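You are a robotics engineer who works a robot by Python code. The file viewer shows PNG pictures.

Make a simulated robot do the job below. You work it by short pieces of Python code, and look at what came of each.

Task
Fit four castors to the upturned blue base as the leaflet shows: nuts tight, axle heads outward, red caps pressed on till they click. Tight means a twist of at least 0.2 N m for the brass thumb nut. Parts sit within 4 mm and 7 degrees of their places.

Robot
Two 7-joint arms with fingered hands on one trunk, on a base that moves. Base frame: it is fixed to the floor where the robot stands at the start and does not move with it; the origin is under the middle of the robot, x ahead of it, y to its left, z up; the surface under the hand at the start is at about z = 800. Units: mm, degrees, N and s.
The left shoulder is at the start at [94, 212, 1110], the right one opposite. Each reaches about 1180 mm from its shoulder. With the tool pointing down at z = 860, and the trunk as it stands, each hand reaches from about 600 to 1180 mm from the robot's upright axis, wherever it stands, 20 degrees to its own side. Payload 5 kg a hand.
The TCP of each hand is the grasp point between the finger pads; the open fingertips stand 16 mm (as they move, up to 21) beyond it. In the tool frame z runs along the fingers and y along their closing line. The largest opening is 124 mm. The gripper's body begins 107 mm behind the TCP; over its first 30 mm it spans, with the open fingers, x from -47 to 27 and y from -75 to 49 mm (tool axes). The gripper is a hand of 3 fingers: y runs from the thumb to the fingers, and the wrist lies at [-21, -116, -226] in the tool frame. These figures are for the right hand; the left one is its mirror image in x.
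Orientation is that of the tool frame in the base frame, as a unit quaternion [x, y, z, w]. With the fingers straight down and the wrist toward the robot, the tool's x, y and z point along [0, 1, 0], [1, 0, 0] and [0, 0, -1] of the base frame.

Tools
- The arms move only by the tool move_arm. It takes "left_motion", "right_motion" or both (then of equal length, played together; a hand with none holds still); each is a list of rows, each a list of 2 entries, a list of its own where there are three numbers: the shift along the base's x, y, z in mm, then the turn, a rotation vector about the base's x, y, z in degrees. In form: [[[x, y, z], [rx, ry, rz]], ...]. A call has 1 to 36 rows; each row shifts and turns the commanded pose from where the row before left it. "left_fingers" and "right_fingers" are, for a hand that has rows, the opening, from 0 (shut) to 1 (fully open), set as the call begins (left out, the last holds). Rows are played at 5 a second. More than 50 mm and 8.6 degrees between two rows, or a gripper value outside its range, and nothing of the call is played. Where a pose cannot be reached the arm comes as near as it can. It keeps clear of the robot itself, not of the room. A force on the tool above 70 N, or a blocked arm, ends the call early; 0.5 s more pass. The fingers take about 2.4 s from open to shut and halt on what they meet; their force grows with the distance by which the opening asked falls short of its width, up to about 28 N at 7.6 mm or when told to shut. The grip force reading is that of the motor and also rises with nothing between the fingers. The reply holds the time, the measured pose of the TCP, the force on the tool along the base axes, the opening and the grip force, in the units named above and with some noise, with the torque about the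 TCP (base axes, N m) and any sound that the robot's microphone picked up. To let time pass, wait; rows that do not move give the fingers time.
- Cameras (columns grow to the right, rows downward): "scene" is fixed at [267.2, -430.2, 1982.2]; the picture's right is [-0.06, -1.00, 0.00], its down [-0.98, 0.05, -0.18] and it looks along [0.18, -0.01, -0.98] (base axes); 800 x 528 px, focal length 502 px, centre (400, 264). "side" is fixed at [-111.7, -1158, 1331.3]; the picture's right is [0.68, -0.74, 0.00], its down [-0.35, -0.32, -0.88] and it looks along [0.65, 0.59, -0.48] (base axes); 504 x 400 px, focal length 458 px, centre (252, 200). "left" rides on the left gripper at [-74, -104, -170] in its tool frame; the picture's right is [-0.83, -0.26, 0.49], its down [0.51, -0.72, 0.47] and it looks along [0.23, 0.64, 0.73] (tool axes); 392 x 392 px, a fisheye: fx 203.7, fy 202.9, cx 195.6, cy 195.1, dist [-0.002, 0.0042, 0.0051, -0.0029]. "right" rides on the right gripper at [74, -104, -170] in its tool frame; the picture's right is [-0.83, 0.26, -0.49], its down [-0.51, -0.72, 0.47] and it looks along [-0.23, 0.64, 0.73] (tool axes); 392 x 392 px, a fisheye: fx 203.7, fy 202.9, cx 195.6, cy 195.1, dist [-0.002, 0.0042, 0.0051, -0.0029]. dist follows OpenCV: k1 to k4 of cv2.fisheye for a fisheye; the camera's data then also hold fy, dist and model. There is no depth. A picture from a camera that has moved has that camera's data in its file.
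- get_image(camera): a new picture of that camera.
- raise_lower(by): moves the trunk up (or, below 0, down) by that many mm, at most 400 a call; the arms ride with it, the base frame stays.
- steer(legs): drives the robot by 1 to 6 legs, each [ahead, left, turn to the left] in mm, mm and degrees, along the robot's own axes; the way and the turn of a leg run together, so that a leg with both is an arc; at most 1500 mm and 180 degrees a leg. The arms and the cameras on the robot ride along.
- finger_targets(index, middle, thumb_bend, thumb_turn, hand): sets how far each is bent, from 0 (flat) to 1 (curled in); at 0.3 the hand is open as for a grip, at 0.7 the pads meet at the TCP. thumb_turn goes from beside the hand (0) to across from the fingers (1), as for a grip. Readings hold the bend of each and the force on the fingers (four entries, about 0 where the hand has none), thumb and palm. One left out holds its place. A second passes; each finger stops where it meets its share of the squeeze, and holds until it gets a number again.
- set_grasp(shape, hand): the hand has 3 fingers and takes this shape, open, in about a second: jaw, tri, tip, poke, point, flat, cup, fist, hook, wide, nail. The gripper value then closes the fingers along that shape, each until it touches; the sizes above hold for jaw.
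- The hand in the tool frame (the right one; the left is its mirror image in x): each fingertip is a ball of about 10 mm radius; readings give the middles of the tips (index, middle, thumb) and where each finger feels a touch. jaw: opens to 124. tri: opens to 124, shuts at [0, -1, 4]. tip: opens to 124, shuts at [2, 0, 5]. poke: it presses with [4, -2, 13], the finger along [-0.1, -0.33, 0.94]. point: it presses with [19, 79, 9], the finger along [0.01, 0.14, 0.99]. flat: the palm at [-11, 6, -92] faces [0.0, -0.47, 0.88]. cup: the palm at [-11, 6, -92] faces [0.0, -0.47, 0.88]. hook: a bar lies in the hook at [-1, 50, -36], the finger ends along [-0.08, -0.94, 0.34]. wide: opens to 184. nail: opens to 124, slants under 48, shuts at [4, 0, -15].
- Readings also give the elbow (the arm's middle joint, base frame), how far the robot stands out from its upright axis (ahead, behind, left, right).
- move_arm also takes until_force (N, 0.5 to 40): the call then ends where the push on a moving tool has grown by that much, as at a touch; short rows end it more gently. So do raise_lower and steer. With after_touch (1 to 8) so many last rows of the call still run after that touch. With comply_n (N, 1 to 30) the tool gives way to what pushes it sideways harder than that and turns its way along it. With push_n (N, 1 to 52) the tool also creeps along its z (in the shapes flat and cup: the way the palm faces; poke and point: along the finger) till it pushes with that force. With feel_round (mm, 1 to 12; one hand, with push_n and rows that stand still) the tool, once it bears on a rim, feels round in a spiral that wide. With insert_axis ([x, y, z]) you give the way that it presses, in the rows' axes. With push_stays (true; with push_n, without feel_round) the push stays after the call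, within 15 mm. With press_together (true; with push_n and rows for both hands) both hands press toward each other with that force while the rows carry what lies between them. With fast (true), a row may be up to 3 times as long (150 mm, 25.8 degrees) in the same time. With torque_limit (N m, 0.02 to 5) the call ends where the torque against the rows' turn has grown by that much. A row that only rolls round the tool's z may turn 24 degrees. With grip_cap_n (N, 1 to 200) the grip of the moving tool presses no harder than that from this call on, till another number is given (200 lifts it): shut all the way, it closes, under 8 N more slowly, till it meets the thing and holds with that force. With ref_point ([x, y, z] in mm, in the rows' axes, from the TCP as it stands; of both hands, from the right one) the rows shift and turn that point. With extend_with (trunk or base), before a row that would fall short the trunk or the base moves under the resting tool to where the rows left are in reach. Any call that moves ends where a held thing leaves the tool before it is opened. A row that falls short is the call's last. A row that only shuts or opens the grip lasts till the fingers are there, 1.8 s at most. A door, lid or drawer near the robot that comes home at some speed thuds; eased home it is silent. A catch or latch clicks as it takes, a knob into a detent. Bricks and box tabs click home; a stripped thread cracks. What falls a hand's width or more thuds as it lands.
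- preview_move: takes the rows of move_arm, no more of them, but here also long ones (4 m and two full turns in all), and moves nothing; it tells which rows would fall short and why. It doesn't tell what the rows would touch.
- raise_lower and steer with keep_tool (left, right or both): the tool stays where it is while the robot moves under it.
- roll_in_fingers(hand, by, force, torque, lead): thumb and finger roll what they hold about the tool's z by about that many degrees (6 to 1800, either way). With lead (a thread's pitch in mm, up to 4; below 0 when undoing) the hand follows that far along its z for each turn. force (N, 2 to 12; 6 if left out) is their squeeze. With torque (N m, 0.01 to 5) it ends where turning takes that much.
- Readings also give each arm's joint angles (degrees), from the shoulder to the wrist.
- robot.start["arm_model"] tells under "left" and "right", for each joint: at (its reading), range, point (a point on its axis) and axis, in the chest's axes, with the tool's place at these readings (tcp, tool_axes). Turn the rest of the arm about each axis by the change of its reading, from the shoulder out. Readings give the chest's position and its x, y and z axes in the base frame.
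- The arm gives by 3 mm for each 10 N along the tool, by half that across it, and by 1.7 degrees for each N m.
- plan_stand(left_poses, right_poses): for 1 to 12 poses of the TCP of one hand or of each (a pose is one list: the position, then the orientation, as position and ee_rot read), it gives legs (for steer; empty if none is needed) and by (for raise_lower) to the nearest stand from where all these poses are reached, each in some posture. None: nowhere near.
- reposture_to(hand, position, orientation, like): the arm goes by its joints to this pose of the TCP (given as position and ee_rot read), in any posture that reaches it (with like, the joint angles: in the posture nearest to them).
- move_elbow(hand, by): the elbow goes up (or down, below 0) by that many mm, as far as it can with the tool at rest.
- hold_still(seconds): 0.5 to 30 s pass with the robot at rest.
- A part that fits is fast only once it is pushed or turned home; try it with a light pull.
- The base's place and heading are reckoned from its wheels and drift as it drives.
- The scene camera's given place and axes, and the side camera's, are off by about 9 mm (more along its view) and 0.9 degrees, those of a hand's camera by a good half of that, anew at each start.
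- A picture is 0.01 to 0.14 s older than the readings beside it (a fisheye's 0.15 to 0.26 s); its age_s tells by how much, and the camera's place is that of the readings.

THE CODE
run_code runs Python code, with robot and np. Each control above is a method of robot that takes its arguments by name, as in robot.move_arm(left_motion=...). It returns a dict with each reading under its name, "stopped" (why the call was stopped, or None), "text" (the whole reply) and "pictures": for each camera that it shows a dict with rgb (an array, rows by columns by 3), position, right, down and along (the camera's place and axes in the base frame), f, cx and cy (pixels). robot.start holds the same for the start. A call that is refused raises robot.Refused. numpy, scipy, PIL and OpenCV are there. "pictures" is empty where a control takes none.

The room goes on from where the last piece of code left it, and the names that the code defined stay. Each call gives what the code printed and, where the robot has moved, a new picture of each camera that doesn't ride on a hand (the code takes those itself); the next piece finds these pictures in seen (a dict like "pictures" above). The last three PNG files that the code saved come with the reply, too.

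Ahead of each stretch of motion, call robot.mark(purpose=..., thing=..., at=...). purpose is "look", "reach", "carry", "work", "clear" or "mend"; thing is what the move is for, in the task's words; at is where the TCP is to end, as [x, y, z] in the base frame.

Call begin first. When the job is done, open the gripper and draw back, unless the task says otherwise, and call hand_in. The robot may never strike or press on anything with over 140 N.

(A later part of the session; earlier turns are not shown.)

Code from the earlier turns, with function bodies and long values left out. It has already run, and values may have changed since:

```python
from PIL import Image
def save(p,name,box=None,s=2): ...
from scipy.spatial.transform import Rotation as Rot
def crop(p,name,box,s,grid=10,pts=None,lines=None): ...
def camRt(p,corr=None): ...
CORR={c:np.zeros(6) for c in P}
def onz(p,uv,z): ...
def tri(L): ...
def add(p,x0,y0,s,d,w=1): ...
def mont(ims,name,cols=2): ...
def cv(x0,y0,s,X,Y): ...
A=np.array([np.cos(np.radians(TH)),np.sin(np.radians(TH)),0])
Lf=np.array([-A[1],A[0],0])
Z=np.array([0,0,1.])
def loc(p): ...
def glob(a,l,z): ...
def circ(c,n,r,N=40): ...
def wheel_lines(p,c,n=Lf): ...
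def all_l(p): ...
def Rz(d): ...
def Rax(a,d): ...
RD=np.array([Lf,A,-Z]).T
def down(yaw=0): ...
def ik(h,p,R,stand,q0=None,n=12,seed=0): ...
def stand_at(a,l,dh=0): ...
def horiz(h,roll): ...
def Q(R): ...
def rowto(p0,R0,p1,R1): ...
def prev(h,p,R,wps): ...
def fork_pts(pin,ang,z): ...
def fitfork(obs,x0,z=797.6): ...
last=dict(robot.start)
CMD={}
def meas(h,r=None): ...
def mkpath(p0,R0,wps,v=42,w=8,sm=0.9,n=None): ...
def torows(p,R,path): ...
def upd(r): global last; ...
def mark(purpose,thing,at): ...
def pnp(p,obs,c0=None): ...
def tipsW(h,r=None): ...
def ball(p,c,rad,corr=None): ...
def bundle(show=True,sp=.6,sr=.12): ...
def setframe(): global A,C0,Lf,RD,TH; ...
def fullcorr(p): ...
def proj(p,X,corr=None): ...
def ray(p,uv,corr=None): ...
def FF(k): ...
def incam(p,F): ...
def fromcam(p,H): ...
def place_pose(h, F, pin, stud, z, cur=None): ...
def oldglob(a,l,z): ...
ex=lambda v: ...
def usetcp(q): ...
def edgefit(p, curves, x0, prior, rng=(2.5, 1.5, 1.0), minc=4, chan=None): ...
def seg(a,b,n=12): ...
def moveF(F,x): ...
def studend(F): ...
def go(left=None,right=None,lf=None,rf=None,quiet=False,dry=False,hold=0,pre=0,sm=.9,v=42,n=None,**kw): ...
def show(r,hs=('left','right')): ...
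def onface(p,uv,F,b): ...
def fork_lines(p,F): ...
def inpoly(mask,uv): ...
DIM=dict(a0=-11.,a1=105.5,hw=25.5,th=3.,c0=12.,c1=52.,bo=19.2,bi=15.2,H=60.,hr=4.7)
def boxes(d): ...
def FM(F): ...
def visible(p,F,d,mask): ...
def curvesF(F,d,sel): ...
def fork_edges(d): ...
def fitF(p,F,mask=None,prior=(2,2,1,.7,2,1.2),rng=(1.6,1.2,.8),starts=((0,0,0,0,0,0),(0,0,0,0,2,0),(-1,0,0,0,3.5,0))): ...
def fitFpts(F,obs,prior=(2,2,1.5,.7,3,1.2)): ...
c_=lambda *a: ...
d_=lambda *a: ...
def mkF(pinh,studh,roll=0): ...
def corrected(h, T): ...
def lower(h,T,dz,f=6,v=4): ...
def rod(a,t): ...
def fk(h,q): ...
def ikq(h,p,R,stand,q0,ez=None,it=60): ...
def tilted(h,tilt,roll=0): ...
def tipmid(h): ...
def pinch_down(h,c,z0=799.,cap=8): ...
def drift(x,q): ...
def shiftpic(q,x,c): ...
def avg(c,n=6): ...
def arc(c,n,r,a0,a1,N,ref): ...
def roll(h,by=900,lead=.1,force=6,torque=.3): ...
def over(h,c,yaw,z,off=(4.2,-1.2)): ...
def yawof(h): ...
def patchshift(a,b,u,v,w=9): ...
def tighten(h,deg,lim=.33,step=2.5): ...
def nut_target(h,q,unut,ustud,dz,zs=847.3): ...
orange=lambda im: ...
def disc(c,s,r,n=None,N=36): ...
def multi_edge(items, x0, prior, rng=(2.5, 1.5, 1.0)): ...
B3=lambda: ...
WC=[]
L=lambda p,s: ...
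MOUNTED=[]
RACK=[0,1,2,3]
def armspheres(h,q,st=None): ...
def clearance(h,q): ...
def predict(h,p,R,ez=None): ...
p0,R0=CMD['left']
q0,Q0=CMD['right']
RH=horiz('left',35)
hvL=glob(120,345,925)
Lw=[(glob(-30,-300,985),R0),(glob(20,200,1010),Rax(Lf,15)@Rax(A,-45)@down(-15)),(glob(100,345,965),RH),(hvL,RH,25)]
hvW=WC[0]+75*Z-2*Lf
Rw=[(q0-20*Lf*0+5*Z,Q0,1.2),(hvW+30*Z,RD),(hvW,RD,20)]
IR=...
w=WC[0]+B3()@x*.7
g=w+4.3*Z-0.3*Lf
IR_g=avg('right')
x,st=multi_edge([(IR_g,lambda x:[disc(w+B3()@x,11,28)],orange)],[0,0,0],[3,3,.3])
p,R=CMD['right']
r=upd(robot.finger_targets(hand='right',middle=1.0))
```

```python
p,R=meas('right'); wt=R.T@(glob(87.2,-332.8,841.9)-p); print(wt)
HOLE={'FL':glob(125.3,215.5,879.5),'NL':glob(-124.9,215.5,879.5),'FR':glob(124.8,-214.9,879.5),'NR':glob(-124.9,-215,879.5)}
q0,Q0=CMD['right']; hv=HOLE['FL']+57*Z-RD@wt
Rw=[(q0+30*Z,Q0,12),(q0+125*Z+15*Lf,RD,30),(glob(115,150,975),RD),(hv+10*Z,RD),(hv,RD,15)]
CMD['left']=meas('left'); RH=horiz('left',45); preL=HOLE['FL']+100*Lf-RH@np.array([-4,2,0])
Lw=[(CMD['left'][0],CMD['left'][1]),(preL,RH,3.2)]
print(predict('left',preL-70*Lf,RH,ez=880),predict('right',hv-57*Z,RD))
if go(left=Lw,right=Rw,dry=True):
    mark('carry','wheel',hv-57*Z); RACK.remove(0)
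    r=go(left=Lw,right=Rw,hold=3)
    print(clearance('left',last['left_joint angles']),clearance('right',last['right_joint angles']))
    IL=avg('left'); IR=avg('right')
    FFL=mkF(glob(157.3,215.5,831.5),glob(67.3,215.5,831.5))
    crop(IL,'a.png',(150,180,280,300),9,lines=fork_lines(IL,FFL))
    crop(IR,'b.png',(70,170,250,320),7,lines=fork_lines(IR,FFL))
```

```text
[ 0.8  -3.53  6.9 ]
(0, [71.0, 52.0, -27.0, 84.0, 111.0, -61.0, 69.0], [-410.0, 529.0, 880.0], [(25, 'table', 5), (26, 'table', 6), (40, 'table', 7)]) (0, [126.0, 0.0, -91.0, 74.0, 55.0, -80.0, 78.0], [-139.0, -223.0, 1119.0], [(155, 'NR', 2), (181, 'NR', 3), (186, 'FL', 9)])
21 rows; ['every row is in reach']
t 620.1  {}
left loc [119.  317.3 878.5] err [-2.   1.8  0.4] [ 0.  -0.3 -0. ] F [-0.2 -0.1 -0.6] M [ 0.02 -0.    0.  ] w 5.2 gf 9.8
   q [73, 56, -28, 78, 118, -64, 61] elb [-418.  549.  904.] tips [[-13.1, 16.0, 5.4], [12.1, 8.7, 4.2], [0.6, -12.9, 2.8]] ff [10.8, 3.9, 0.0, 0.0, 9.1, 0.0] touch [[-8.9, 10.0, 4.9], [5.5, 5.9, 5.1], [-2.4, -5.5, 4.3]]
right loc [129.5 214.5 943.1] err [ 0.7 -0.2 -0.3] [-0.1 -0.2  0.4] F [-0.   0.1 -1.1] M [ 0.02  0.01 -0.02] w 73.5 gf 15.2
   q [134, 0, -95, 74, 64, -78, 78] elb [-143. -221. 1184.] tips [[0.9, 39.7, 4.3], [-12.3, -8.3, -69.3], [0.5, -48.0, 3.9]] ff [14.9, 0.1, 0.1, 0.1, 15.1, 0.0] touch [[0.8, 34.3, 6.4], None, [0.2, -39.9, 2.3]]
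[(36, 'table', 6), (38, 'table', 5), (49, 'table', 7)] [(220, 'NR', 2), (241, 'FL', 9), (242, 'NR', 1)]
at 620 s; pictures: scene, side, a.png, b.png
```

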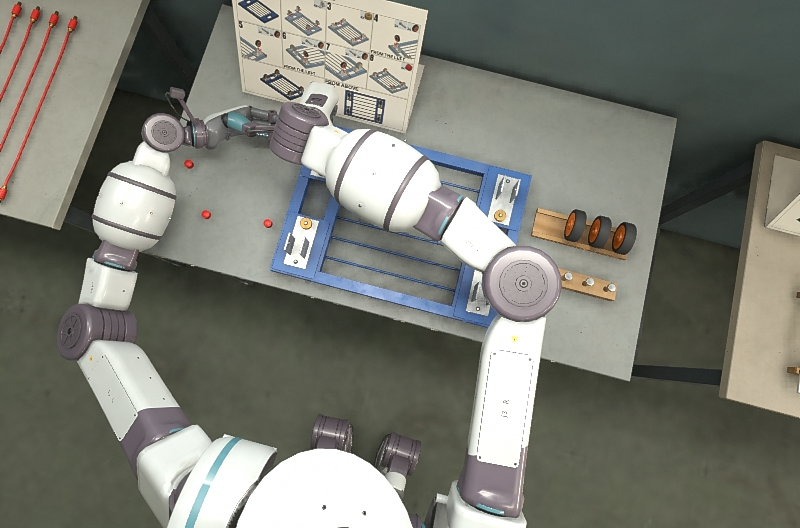

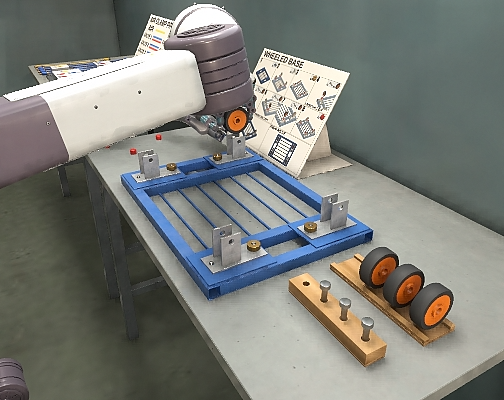

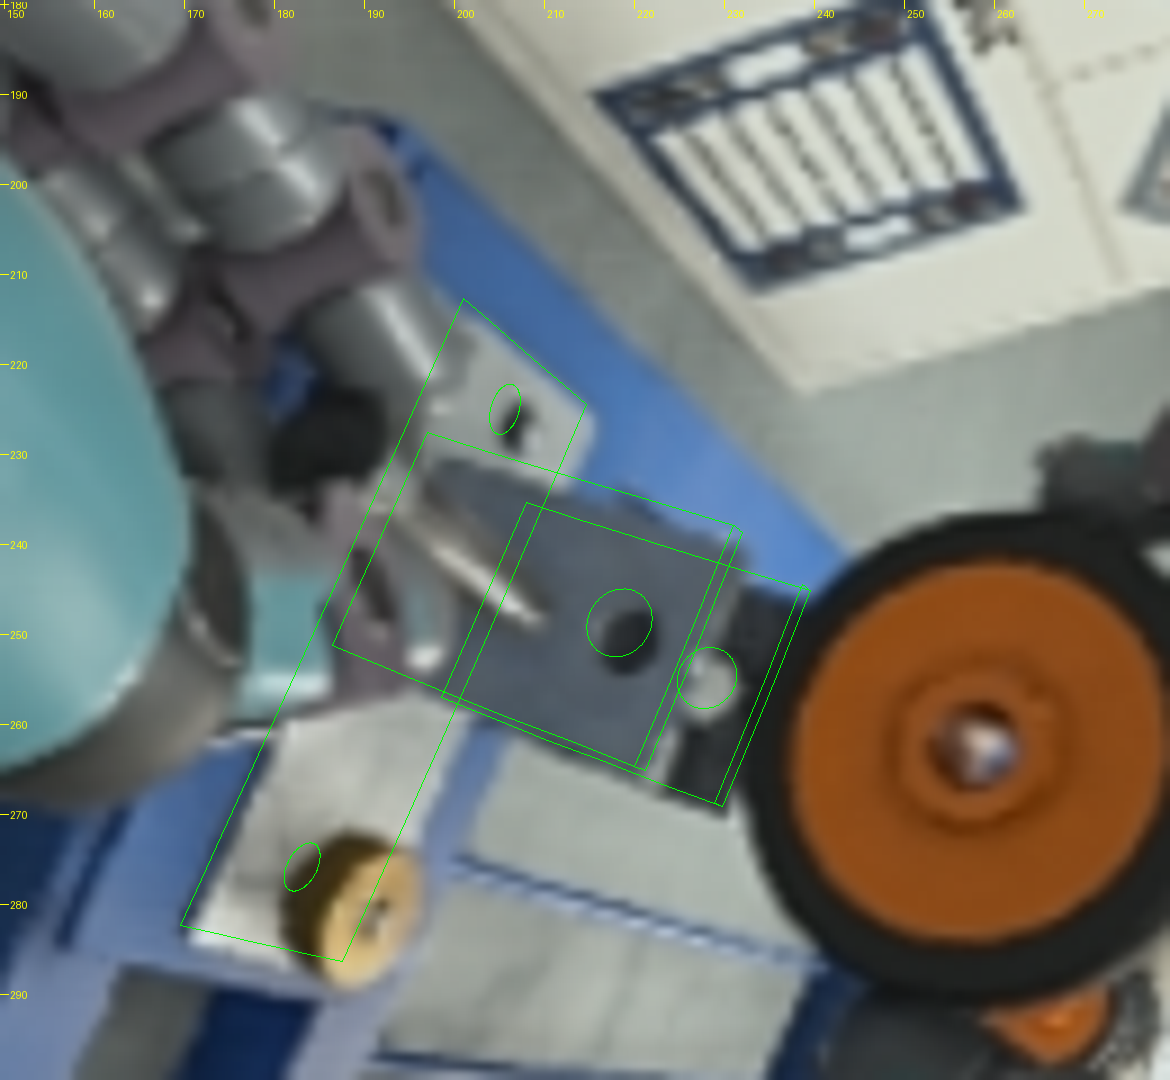

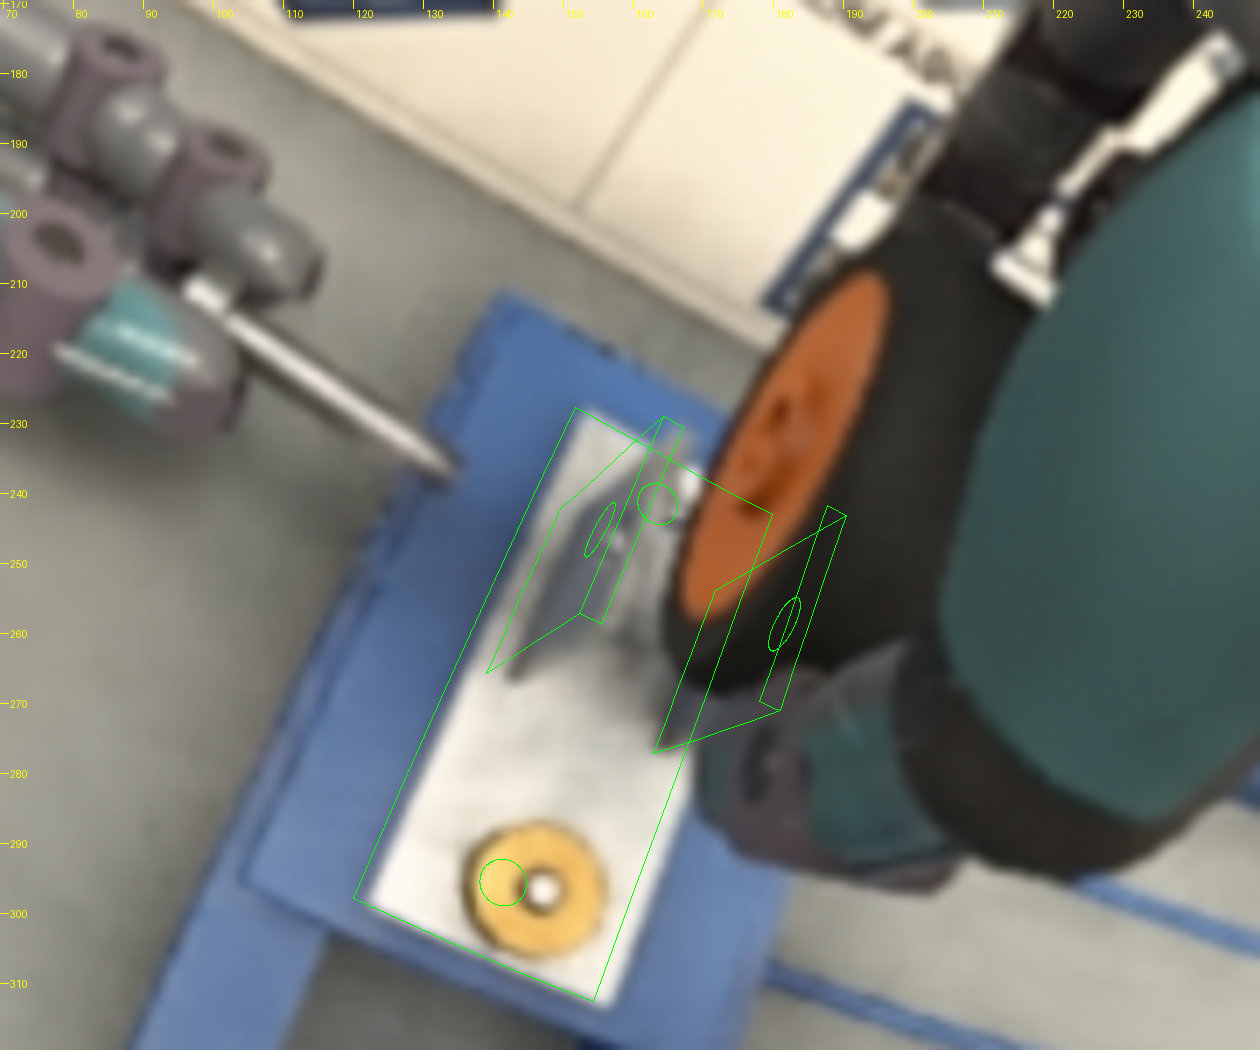

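```python
print(DIM)
crop(IL,'a.png',(150,170,330,330),6,lines=fork_lines(IL,FFL))
crop(IR,'b.png',(70,150,270,330),5.5,lines=fork_lines(IR,FFL))
mont([Image.fromarray(IL['rgb']).resize((784,784)),Image.fromarray(IR['rgb']).resize((784,784))],'c.png')
```

```text
{'a0': -11.0, 'a1': 106.0, 'hw': 26.0, 'th': 3.0, 'c0': 12.0, 'c1': 52.0, 'bo': 19.1, 'bi': 15.0, 'H': 60.0, 'hr': 4.75}
at 620 s; pictures: a.png, b.png, c.png
```

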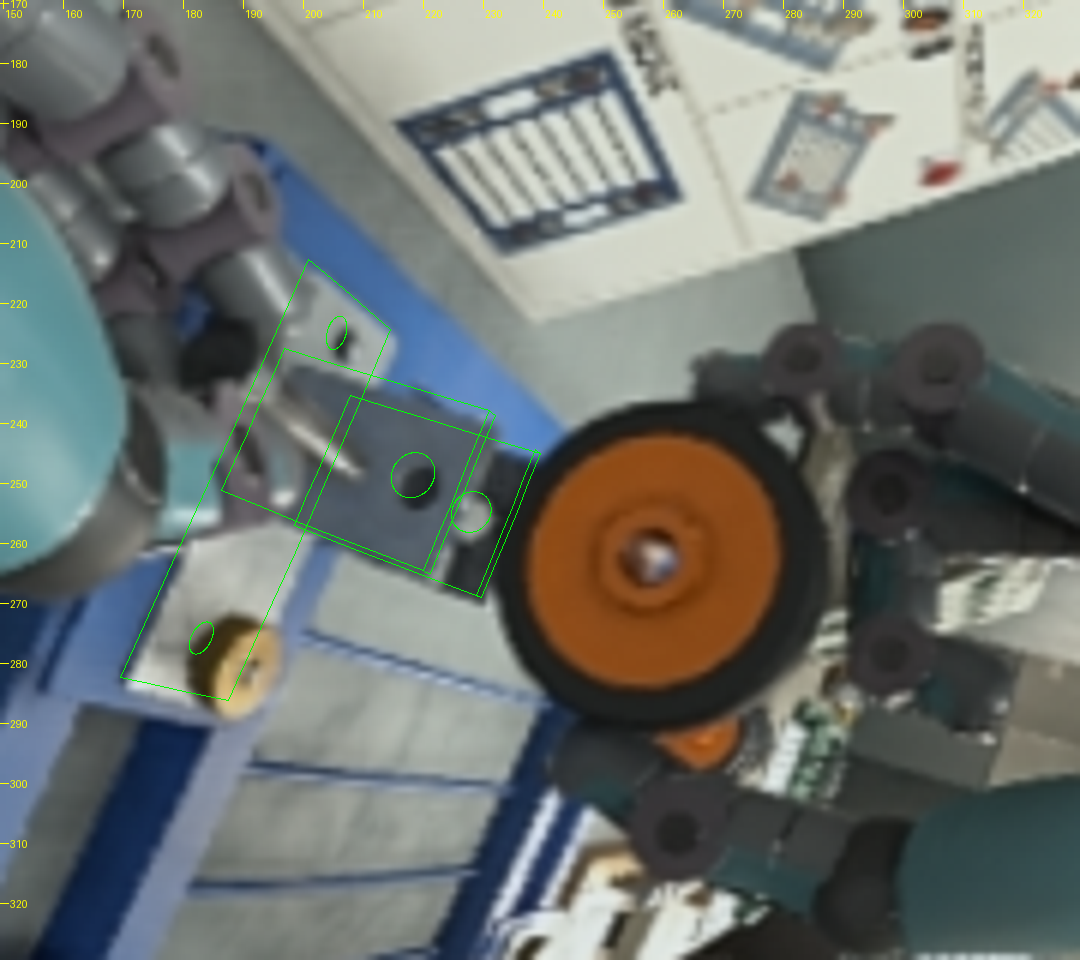

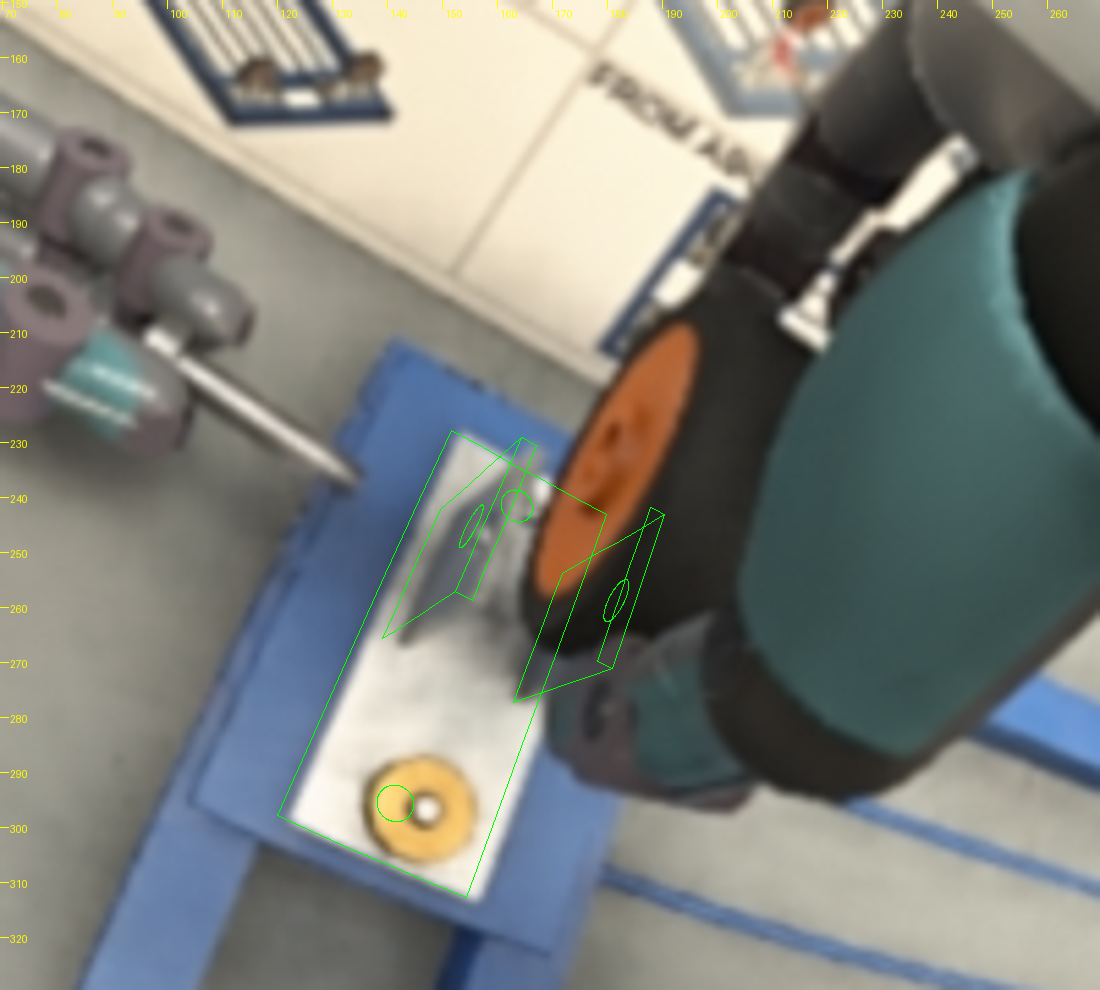

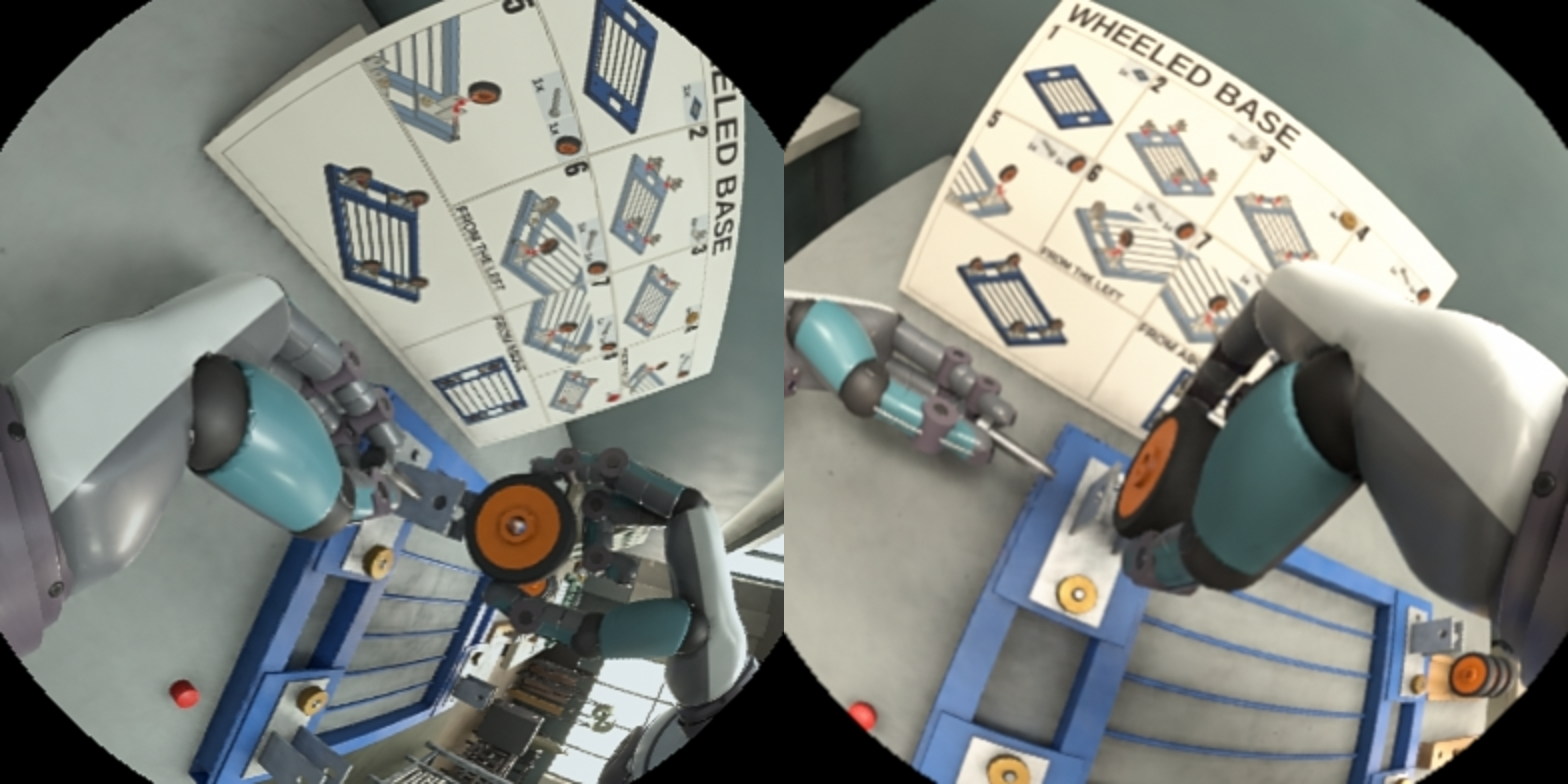

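```python
print(CORR.keys())
Bm=np.array([A,Lf,Z])
def shiftF(F,d): 
    t=Bm.T@np.array(d,float); return lambda a,b,c=0: F(a,b,c)+t
def fitFt(p,F,mask,starts,prior=(3,3,3,.3,.3,.3),rng=(1.6,1.2,.8)):
    best=None
    for s0 in starts:
        F0=shiftF(F,s0); sel=visible(p,F0,DIM,mask)
        x,st,tg=edgefit(p,lambda x:curvesF(moveF(F0,x),DIM,sel),np.zeros(6),prior,rng); G=moveF(F0,x)
        sc=st[0]/st[1]-st[2]; print('  ',s0,x.round(2),st,'hole',loc(G(32,0,48)).round(1))
        if best is None or sc>best[0]: best=(sc,G,sel)
    _,G,sel=best; return G,[proj(p,c) for c in curvesF(G,DIM,sel)]
print('nominal',loc(FFL(32,0,48)))
mR=[(166,225),(200,195),(260,200),(260,300),(185,300),(168,290),(163,265)]
GR,lr=fitFt(IR,FFL,mR,[(0,0,0),(0,-2.5,0),(0,-3,-2)])
mL=[(150,190),(196,212),(200,226),(196,232),(212,248),(200,258),(150,262)]
GL,ll=fitFt(IL,FFL,mL,[(0,0,0),(-1.5,0,0),(-2,0,1)])
crop(IL,'a.png',(160,200,300,300),7,lines=ll); crop(IR,'b.png',(90,195,220,320),7,lines=lr)
```

```text
dict_keys(['scene', 'side', 'left', 'right'])
nominal [125.3 215.5 879.5]
   (0, 0, 0) [ 1.35  1.36 -1.    3.47  3.42  0.25] (230, 315, 0.13) hole [123.2 214.9 878.5]
   (0, -2.5, 0) [-0.64  0.77  0.11  0.02 -0.   -0.06] (260, 300, 0.2) hole [125.9 212.2 879.6]
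   (0, -3, -2) [-0.65  0.28  2.05  0.03 -0.   -0.05] (262, 302, 0.19) hole [125.9 212.2 879.6]
   (0, 0, 0) [2.31 1.63 2.09 0.59 0.62 0.39] (217, 297, 0.17) hole [122.9 214.  881.6]
   (-1.5, 0, 0) [0.78 1.74 2.05 0.61 0.62 0.41] (217, 299, 0.15) hole [122.9 213.9 881.6]
   (-2, 0, 1) [0.27 1.8  1.01 0.6  0.61 0.43] (218, 302, 0.15) hole [122.9 213.8 881.5]
at 620 s; pictures: a.png, b.png
```

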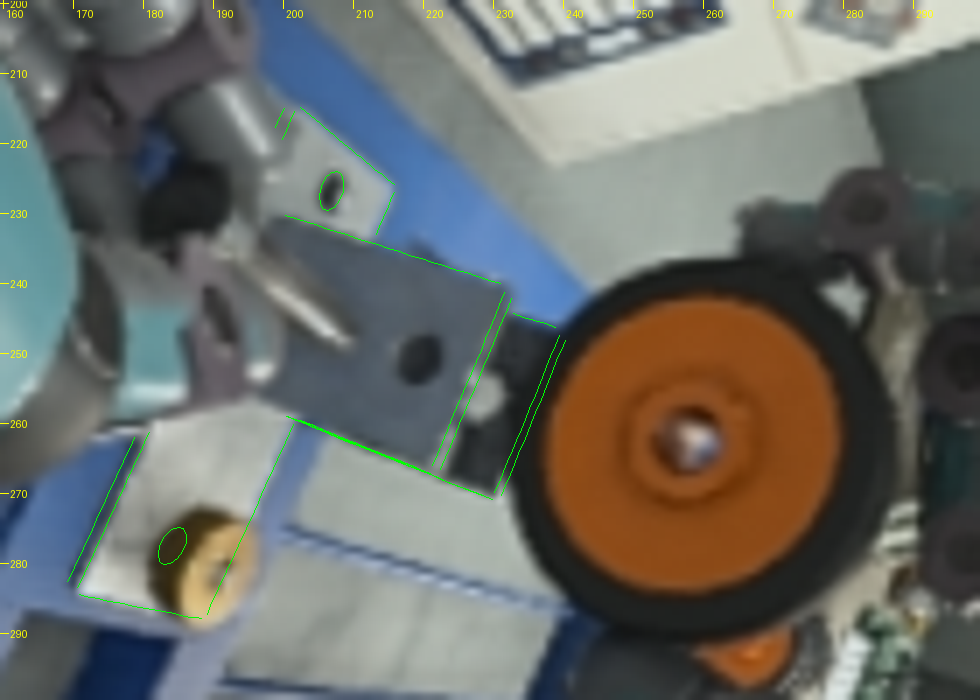

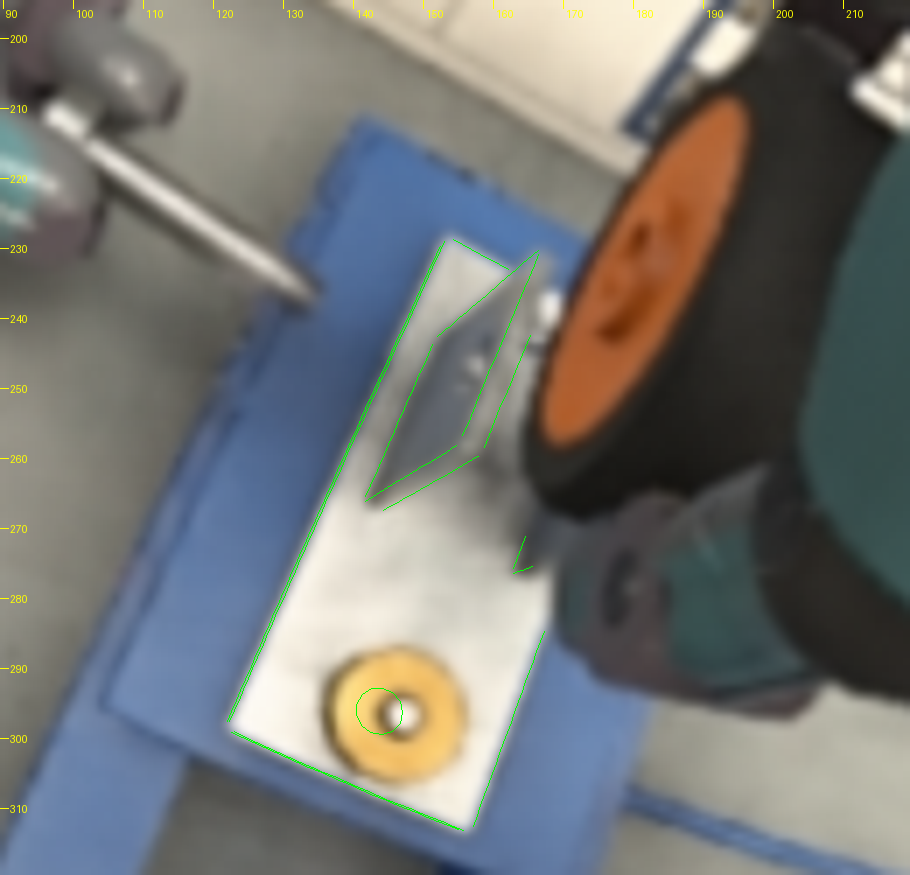

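```python
def align(p,G,F):
    o1,M1=FM(G); o2,M2=FM(F); dR=M2@M1.T; q=dict(p)
    q['position']=o2+dR@(np.array(p['position'])-o1)
    for k in('right','down','along'): q[k]=dR@np.array(p[k])
    return q
JL,JR=align(IL,GL,FFL),align(IR,GR,FFL)
def wn(x): return Rz(x[3])@Rax(A,x[4])@Lf
def wheelfit(pics,x0,sides,prior=(4,4,4,3,3,.5)):
    items=[(p,(lambda x,s=s:[circ(glob(*x[:3])+s*11*wn(x),wn(x),28+x[5],48)]),orange) for p,s in zip(pics,sides)]
    x,st=multi_edge(items,np.array(x0,float),prior); print('wheel',x.round(2),st); return x,[[proj(p,c) for c in cf(x)] for p,cf,_ in items]
pw=loc(meas('right')[0]+meas('right')[1]@wt); print('wheel by tool',pw)
x1,_=wheelfit([IR],[*pw,0,0,0],[1]); x2,_=wheelfit([IL],[*(pw+[-3,1.5,2]),0,0,0],[1])
xw,lw=wheelfit([JL,JR],[*(pw+[-.6,3.3,0]),0,0,0],[1,1])
crop(JL,'a.png',(160,200,300,300),7,lines=lw[0]); crop(JR,'b.png',(90,195,220,320),7,lines=lw[1])
```

```text
wheel by tool [125.98 215.27 936.19]
wheel [126.98 215.97 936.16   0.58  -0.73  -0.03] [(48, 48, 0.09)]
wheel [124.64 217.58 938.69  -0.05  -1.24   0.12] [(48, 48, 0.08)]
wheel [127.5  219.33 936.81  -0.75  -0.33   0.02] [(48, 48, 0.06), (36, 48, 0.19)]
at 620 s; pictures: a.png, b.png
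```

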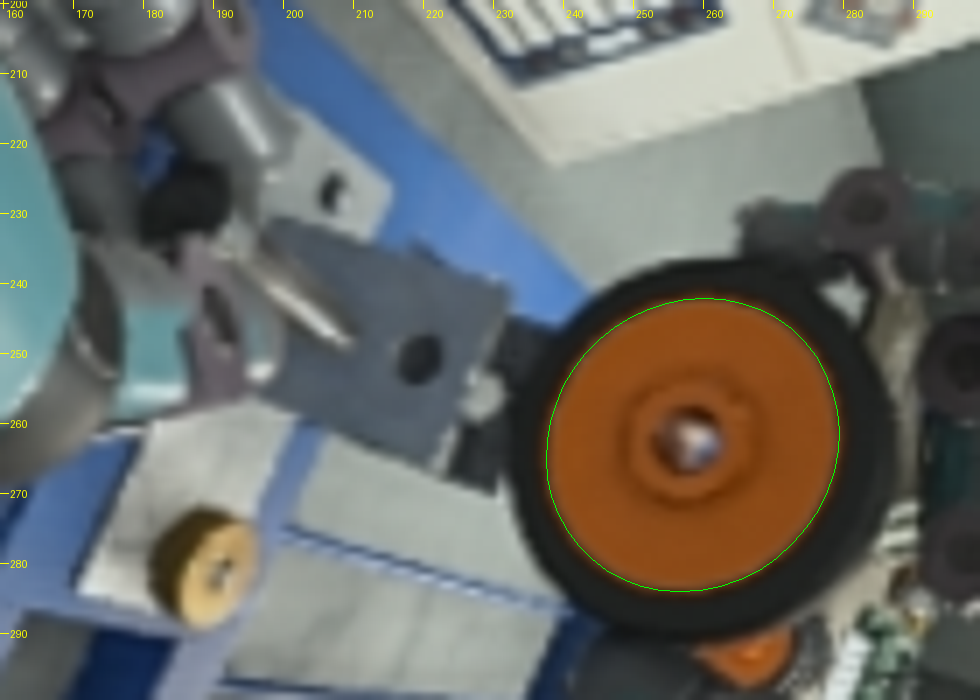

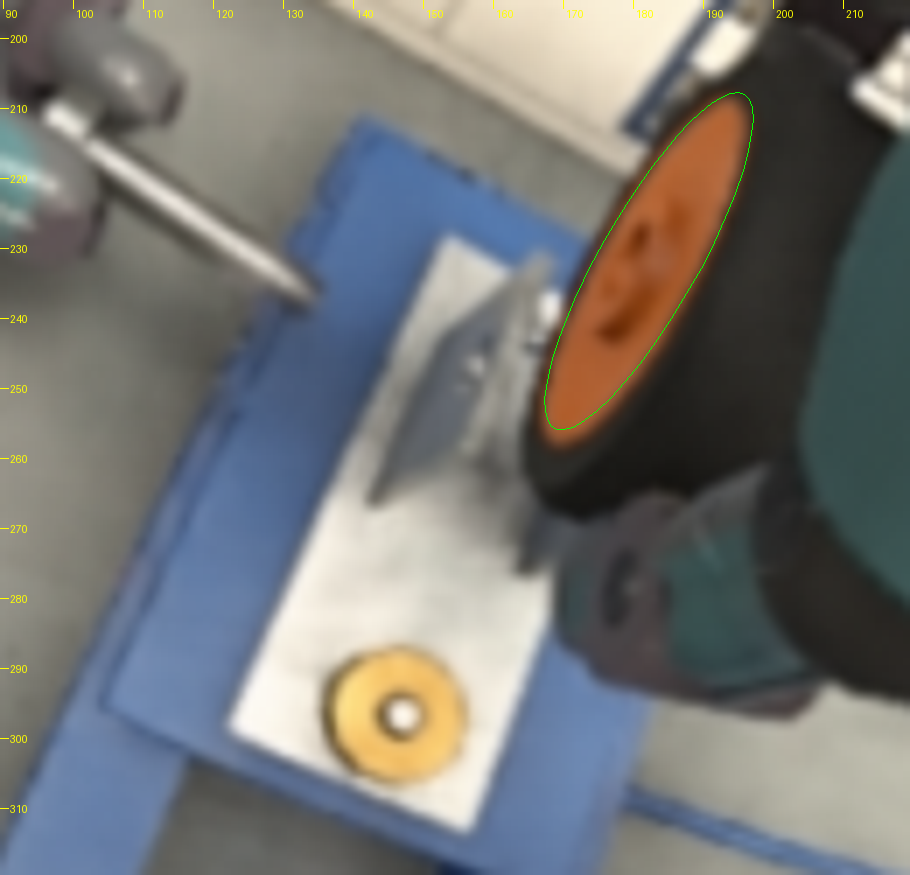

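```python
def enh(p,box,lo=None,hi=None):
    im=p['rgb'].astype(float); sub=im[box[1]:box[3],box[0]:box[2]]; lo=np.percentile(sub,1) if lo is None else lo; hi=np.percentile(sub,92) if hi is None else hi
    return (np.clip((im-lo)/(hi-lo),0,1)*255).astype(np.uint8)
tipp=tri([(JL,(210,249)),(JR,(134.5,237.5))]); hd=tri([(JL,(187,228)),(JR,(99,211.5))]); print(loc(tipp),loc(hd),np.linalg.norm(tipp-hd))
def cyl(p,a,b,r,n=14):
    t=camRt(p,fullcorr(p))[1]; d=(b-a)/np.linalg.norm(b-a); u=np.cross(d,(a+b)/2-t); u/=np.linalg.norm(u)
    return [np.linspace(a+s*r*u,b+s*r*u,n) for s in(-1,1)]
bl=(172,212,226,262); br=(88,196,146,248)
crop(enh(JL,bl,20,150),'a.png',bl,18,grid=5); crop(enh(JR,br,40,200),'b.png',br,17,grid=5)
```

```text
[120.3  265.15 881.95] [128.25 318.5  876.78] 54.184871708578285
at 620 s; pictures: a.png, b.png
```

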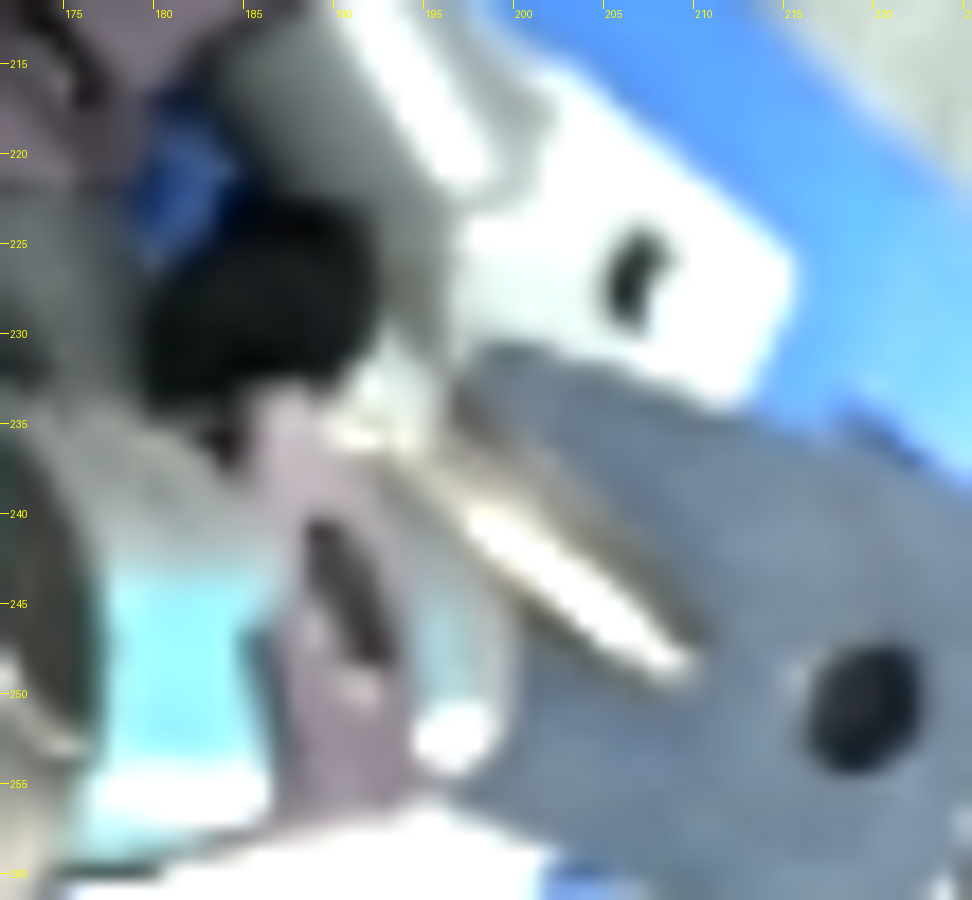

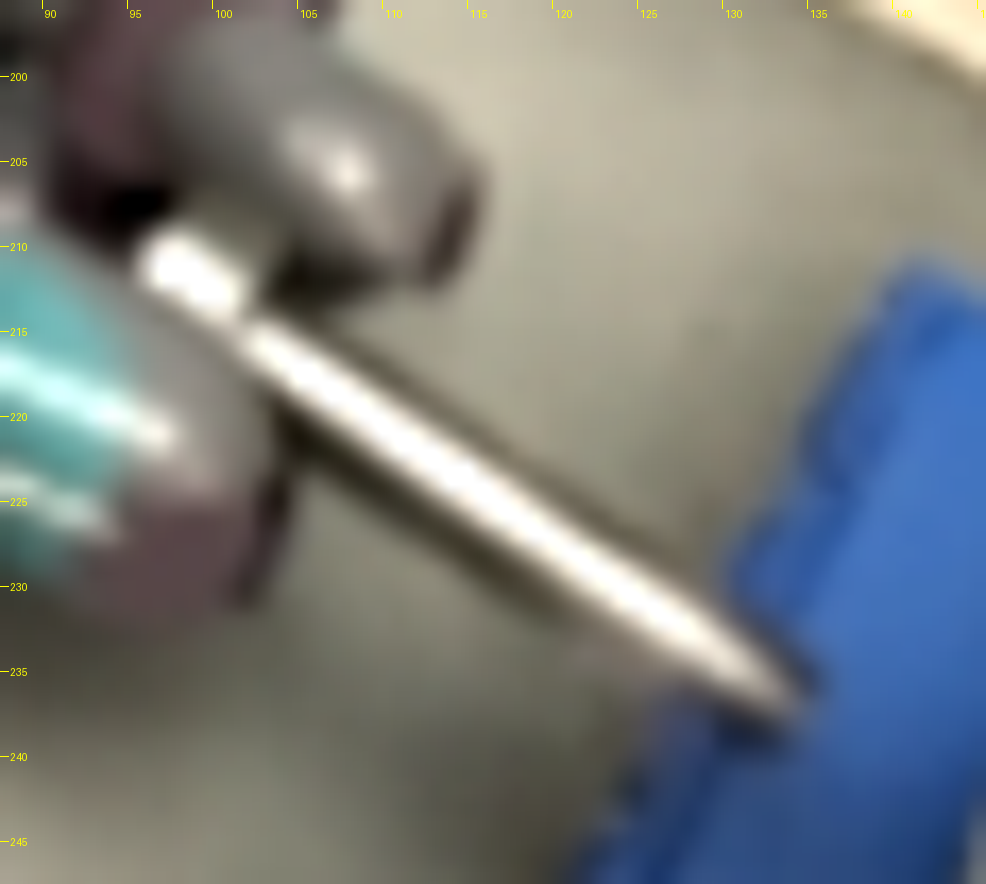

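```python
def linefit(L):
    N=[];O=[]
    for p,uvs in L:
        rs=[ray(p,uv) for uv in uvs]; D=np.array([r[1] for r in rs]); n=np.linalg.svd(D)[2][-1]; N.append(n); O.append(rs[0][0])
    d=np.cross(*N[:2]); d/=np.linalg.norm(d)
    P=np.linalg.solve(np.array([N[0],N[1],d]),[N[0]@O[0],N[1]@O[1],0]); return P,d,np.degrees(np.arccos(abs(N[0]@N[1])))
def online(P,d,p,uv):
    t,r=ray(p,uv); s=np.linalg.lstsq(np.c_[d,-r],t-P,rcond=None)[0]; return P+s[0]*d
P,d,ang=linefit([(JL,[(186,229.3),(201.7,241.5),(209.5,247.8)]),(JR,[(106,218.3),(120,227.7),(133,236.7)])]); d*=-np.sign(d@Lf)
tp=online(P,d,JR,(135,238)); ht=online(P,d,JL,(186,229.3))
print(ang,'dir',Bm@d,np.degrees(Bm@d),'tip',loc(tp),loc(online(P,d,JL,(210,248.3))),'head top',loc(ht),loc(online(P,d,JR,(96,211.5))))
def axle_lines(p,ht,d):
    return [proj(p,c) for c in cyl(p,ht+7*d,ht+52*d,5)+[circ(ht,d,9),circ(ht+7*d,d,9),circ(ht+58*d,d,2.5)]]
crop(enh(JL,bl,20,150),'a.png',bl,18,grid=5,lines=axle_lines(JL,ht,d)); crop(enh(JR,br,40,200),'b.png',br,17,grid=5,lines=axle_lines(JR,ht,d))
pl,Rl=meas('left'); o1,M1=FM(GL); o2,M2=FM(FFL); dRL=M2@M1.T
print('head top in tool',Rl.T@(o1+dRL.T@(ht-o2)-pl),'dir in tool',Rl.T@dRL.T@d, 'fork rot seen',np.degrees(Bm@Rot.from_matrix(dRL.T).as_rotvec()))
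```

```text
6.9219410131119705 dir [-0.06 -1.   -0.03] [ -3.69 -57.15  -1.61] tip [127.54 262.68 861.22] [125.29 228.   860.24] head top [129.98 300.48 862.28] [131.49 323.93 862.94]
head top in tool [ 4.94 16.34 18.55] dir in tool [ 0.05 -0.03  1.  ] fork rot seen [-0.61 -0.62  0.41]
at 620 s; pictures: a.png, b.png
```

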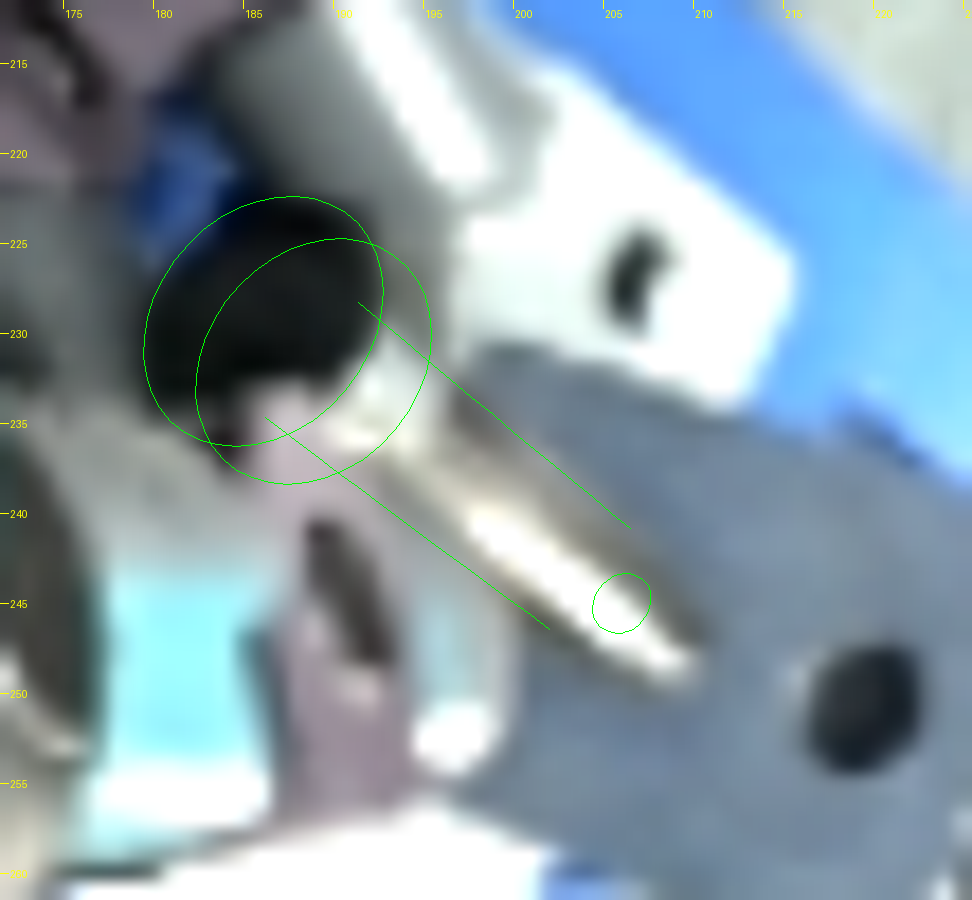

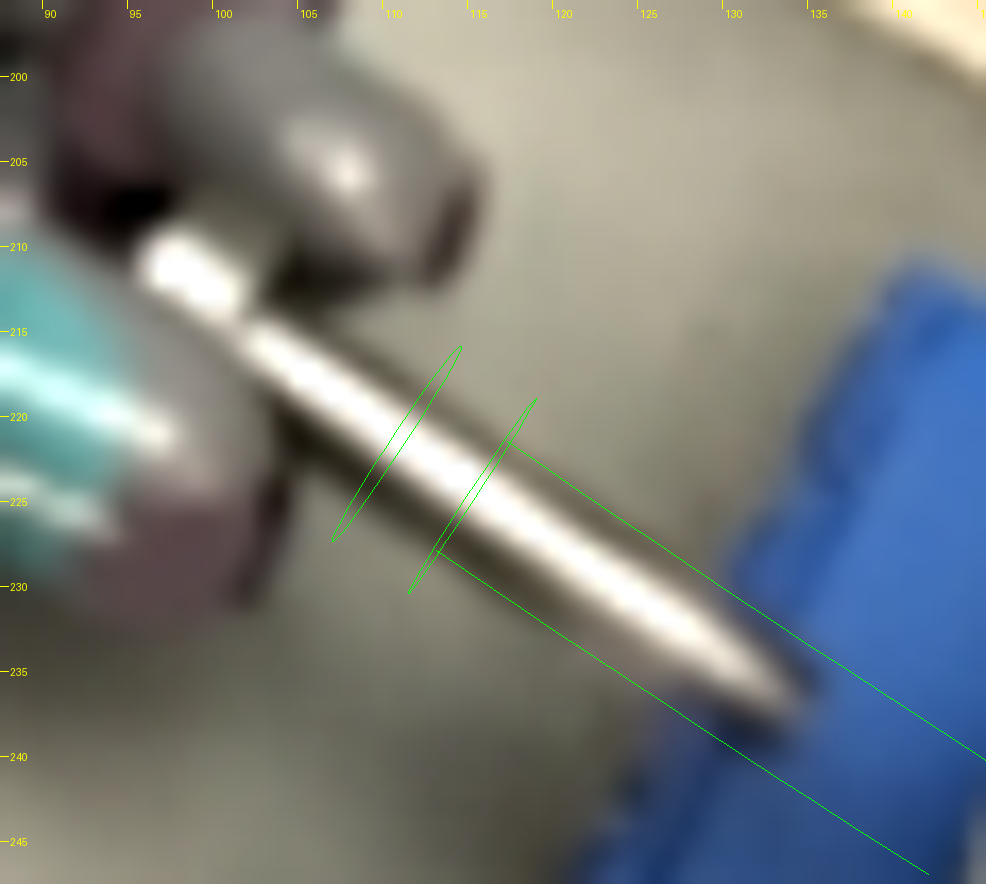

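```python
for a_,b_ in [((210,248.3),(135,238)),((209.5,247.8),(134.5,237.6))]:
    tp=tri([(JL,a_),(JR,b_)]); print('tip',loc(tp),proj(JL,tp[None]),proj(JR,tp[None]))
for a_,b_ in [((186,229.3),(96,211.5)),((186,229.3),(95.5,211.2))]:
    ht=tri([(JL,a_),(JR,b_)]); print('headtop',loc(ht),proj(JL,ht[None]),proj(JR,ht[None]))
d=(tp-ht); print(np.linalg.norm(d)); d/=np.linalg.norm(d); print(np.degrees(Bm@d))
def axle_lines(p,ht,d,Ln=58):
    return [proj(p,c) for c in cyl(p,ht+7*d,ht+(Ln-8)*d,5)+[circ(ht,d,9),circ(ht+7*d,d,9),circ(ht+Ln*d,d,2.)]]
crop(enh(JL,bl,20,150),'a.png',bl,18,grid=5,lines=axle_lines(JL,ht,d)); crop(enh(JR,br,40,200),'b.png',br,17,grid=5,lines=axle_lines(JR,ht,d))
print('head top in tool',Rl.T@(o1+dRL.T@(ht-o2)-pl),'dir in tool',Rl.T@dRL.T@d)
SS=avg('scene'); SD=avg('side')
c1=proj(SS,ht[None])[0].astype(int); c2=proj(SD,ht[None])[0].astype(int)
mont([crop(SS,None,(c1[0]-25,c1[1]-30,c1[0]+55,c1[1]+30),10,lines=axle_lines(SS,ht,d)),crop(SD,None,(c2[0]-25,c2[1]-30,c2[0]+55,c2[1]+30),10,lines=axle_lines(SD,ht,d))],'c.png')
```

```text
tip [120.89 264.18 880.81] [[209.31 248.95]] [[135.59 237.21]]
tip [121.22 264.9  880.27] [[208.82 248.44]] [[135.08 236.83]]
headtop [125.83 321.34 878.39] [[185.16 230.09]] [[ 96.62 210.73]]
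headtop [125.68 321.98 878.88] [[185.11 230.14]] [[ 96.16 210.39]]
57.27892843735415
[ -4.46 -57.11   1.39]
head top in tool [-3.39  1.57 -3.09] dir in tool [ 0.03 -0.07  1.  ]
at 620 s; pictures: a.png, b.png, c.png
```

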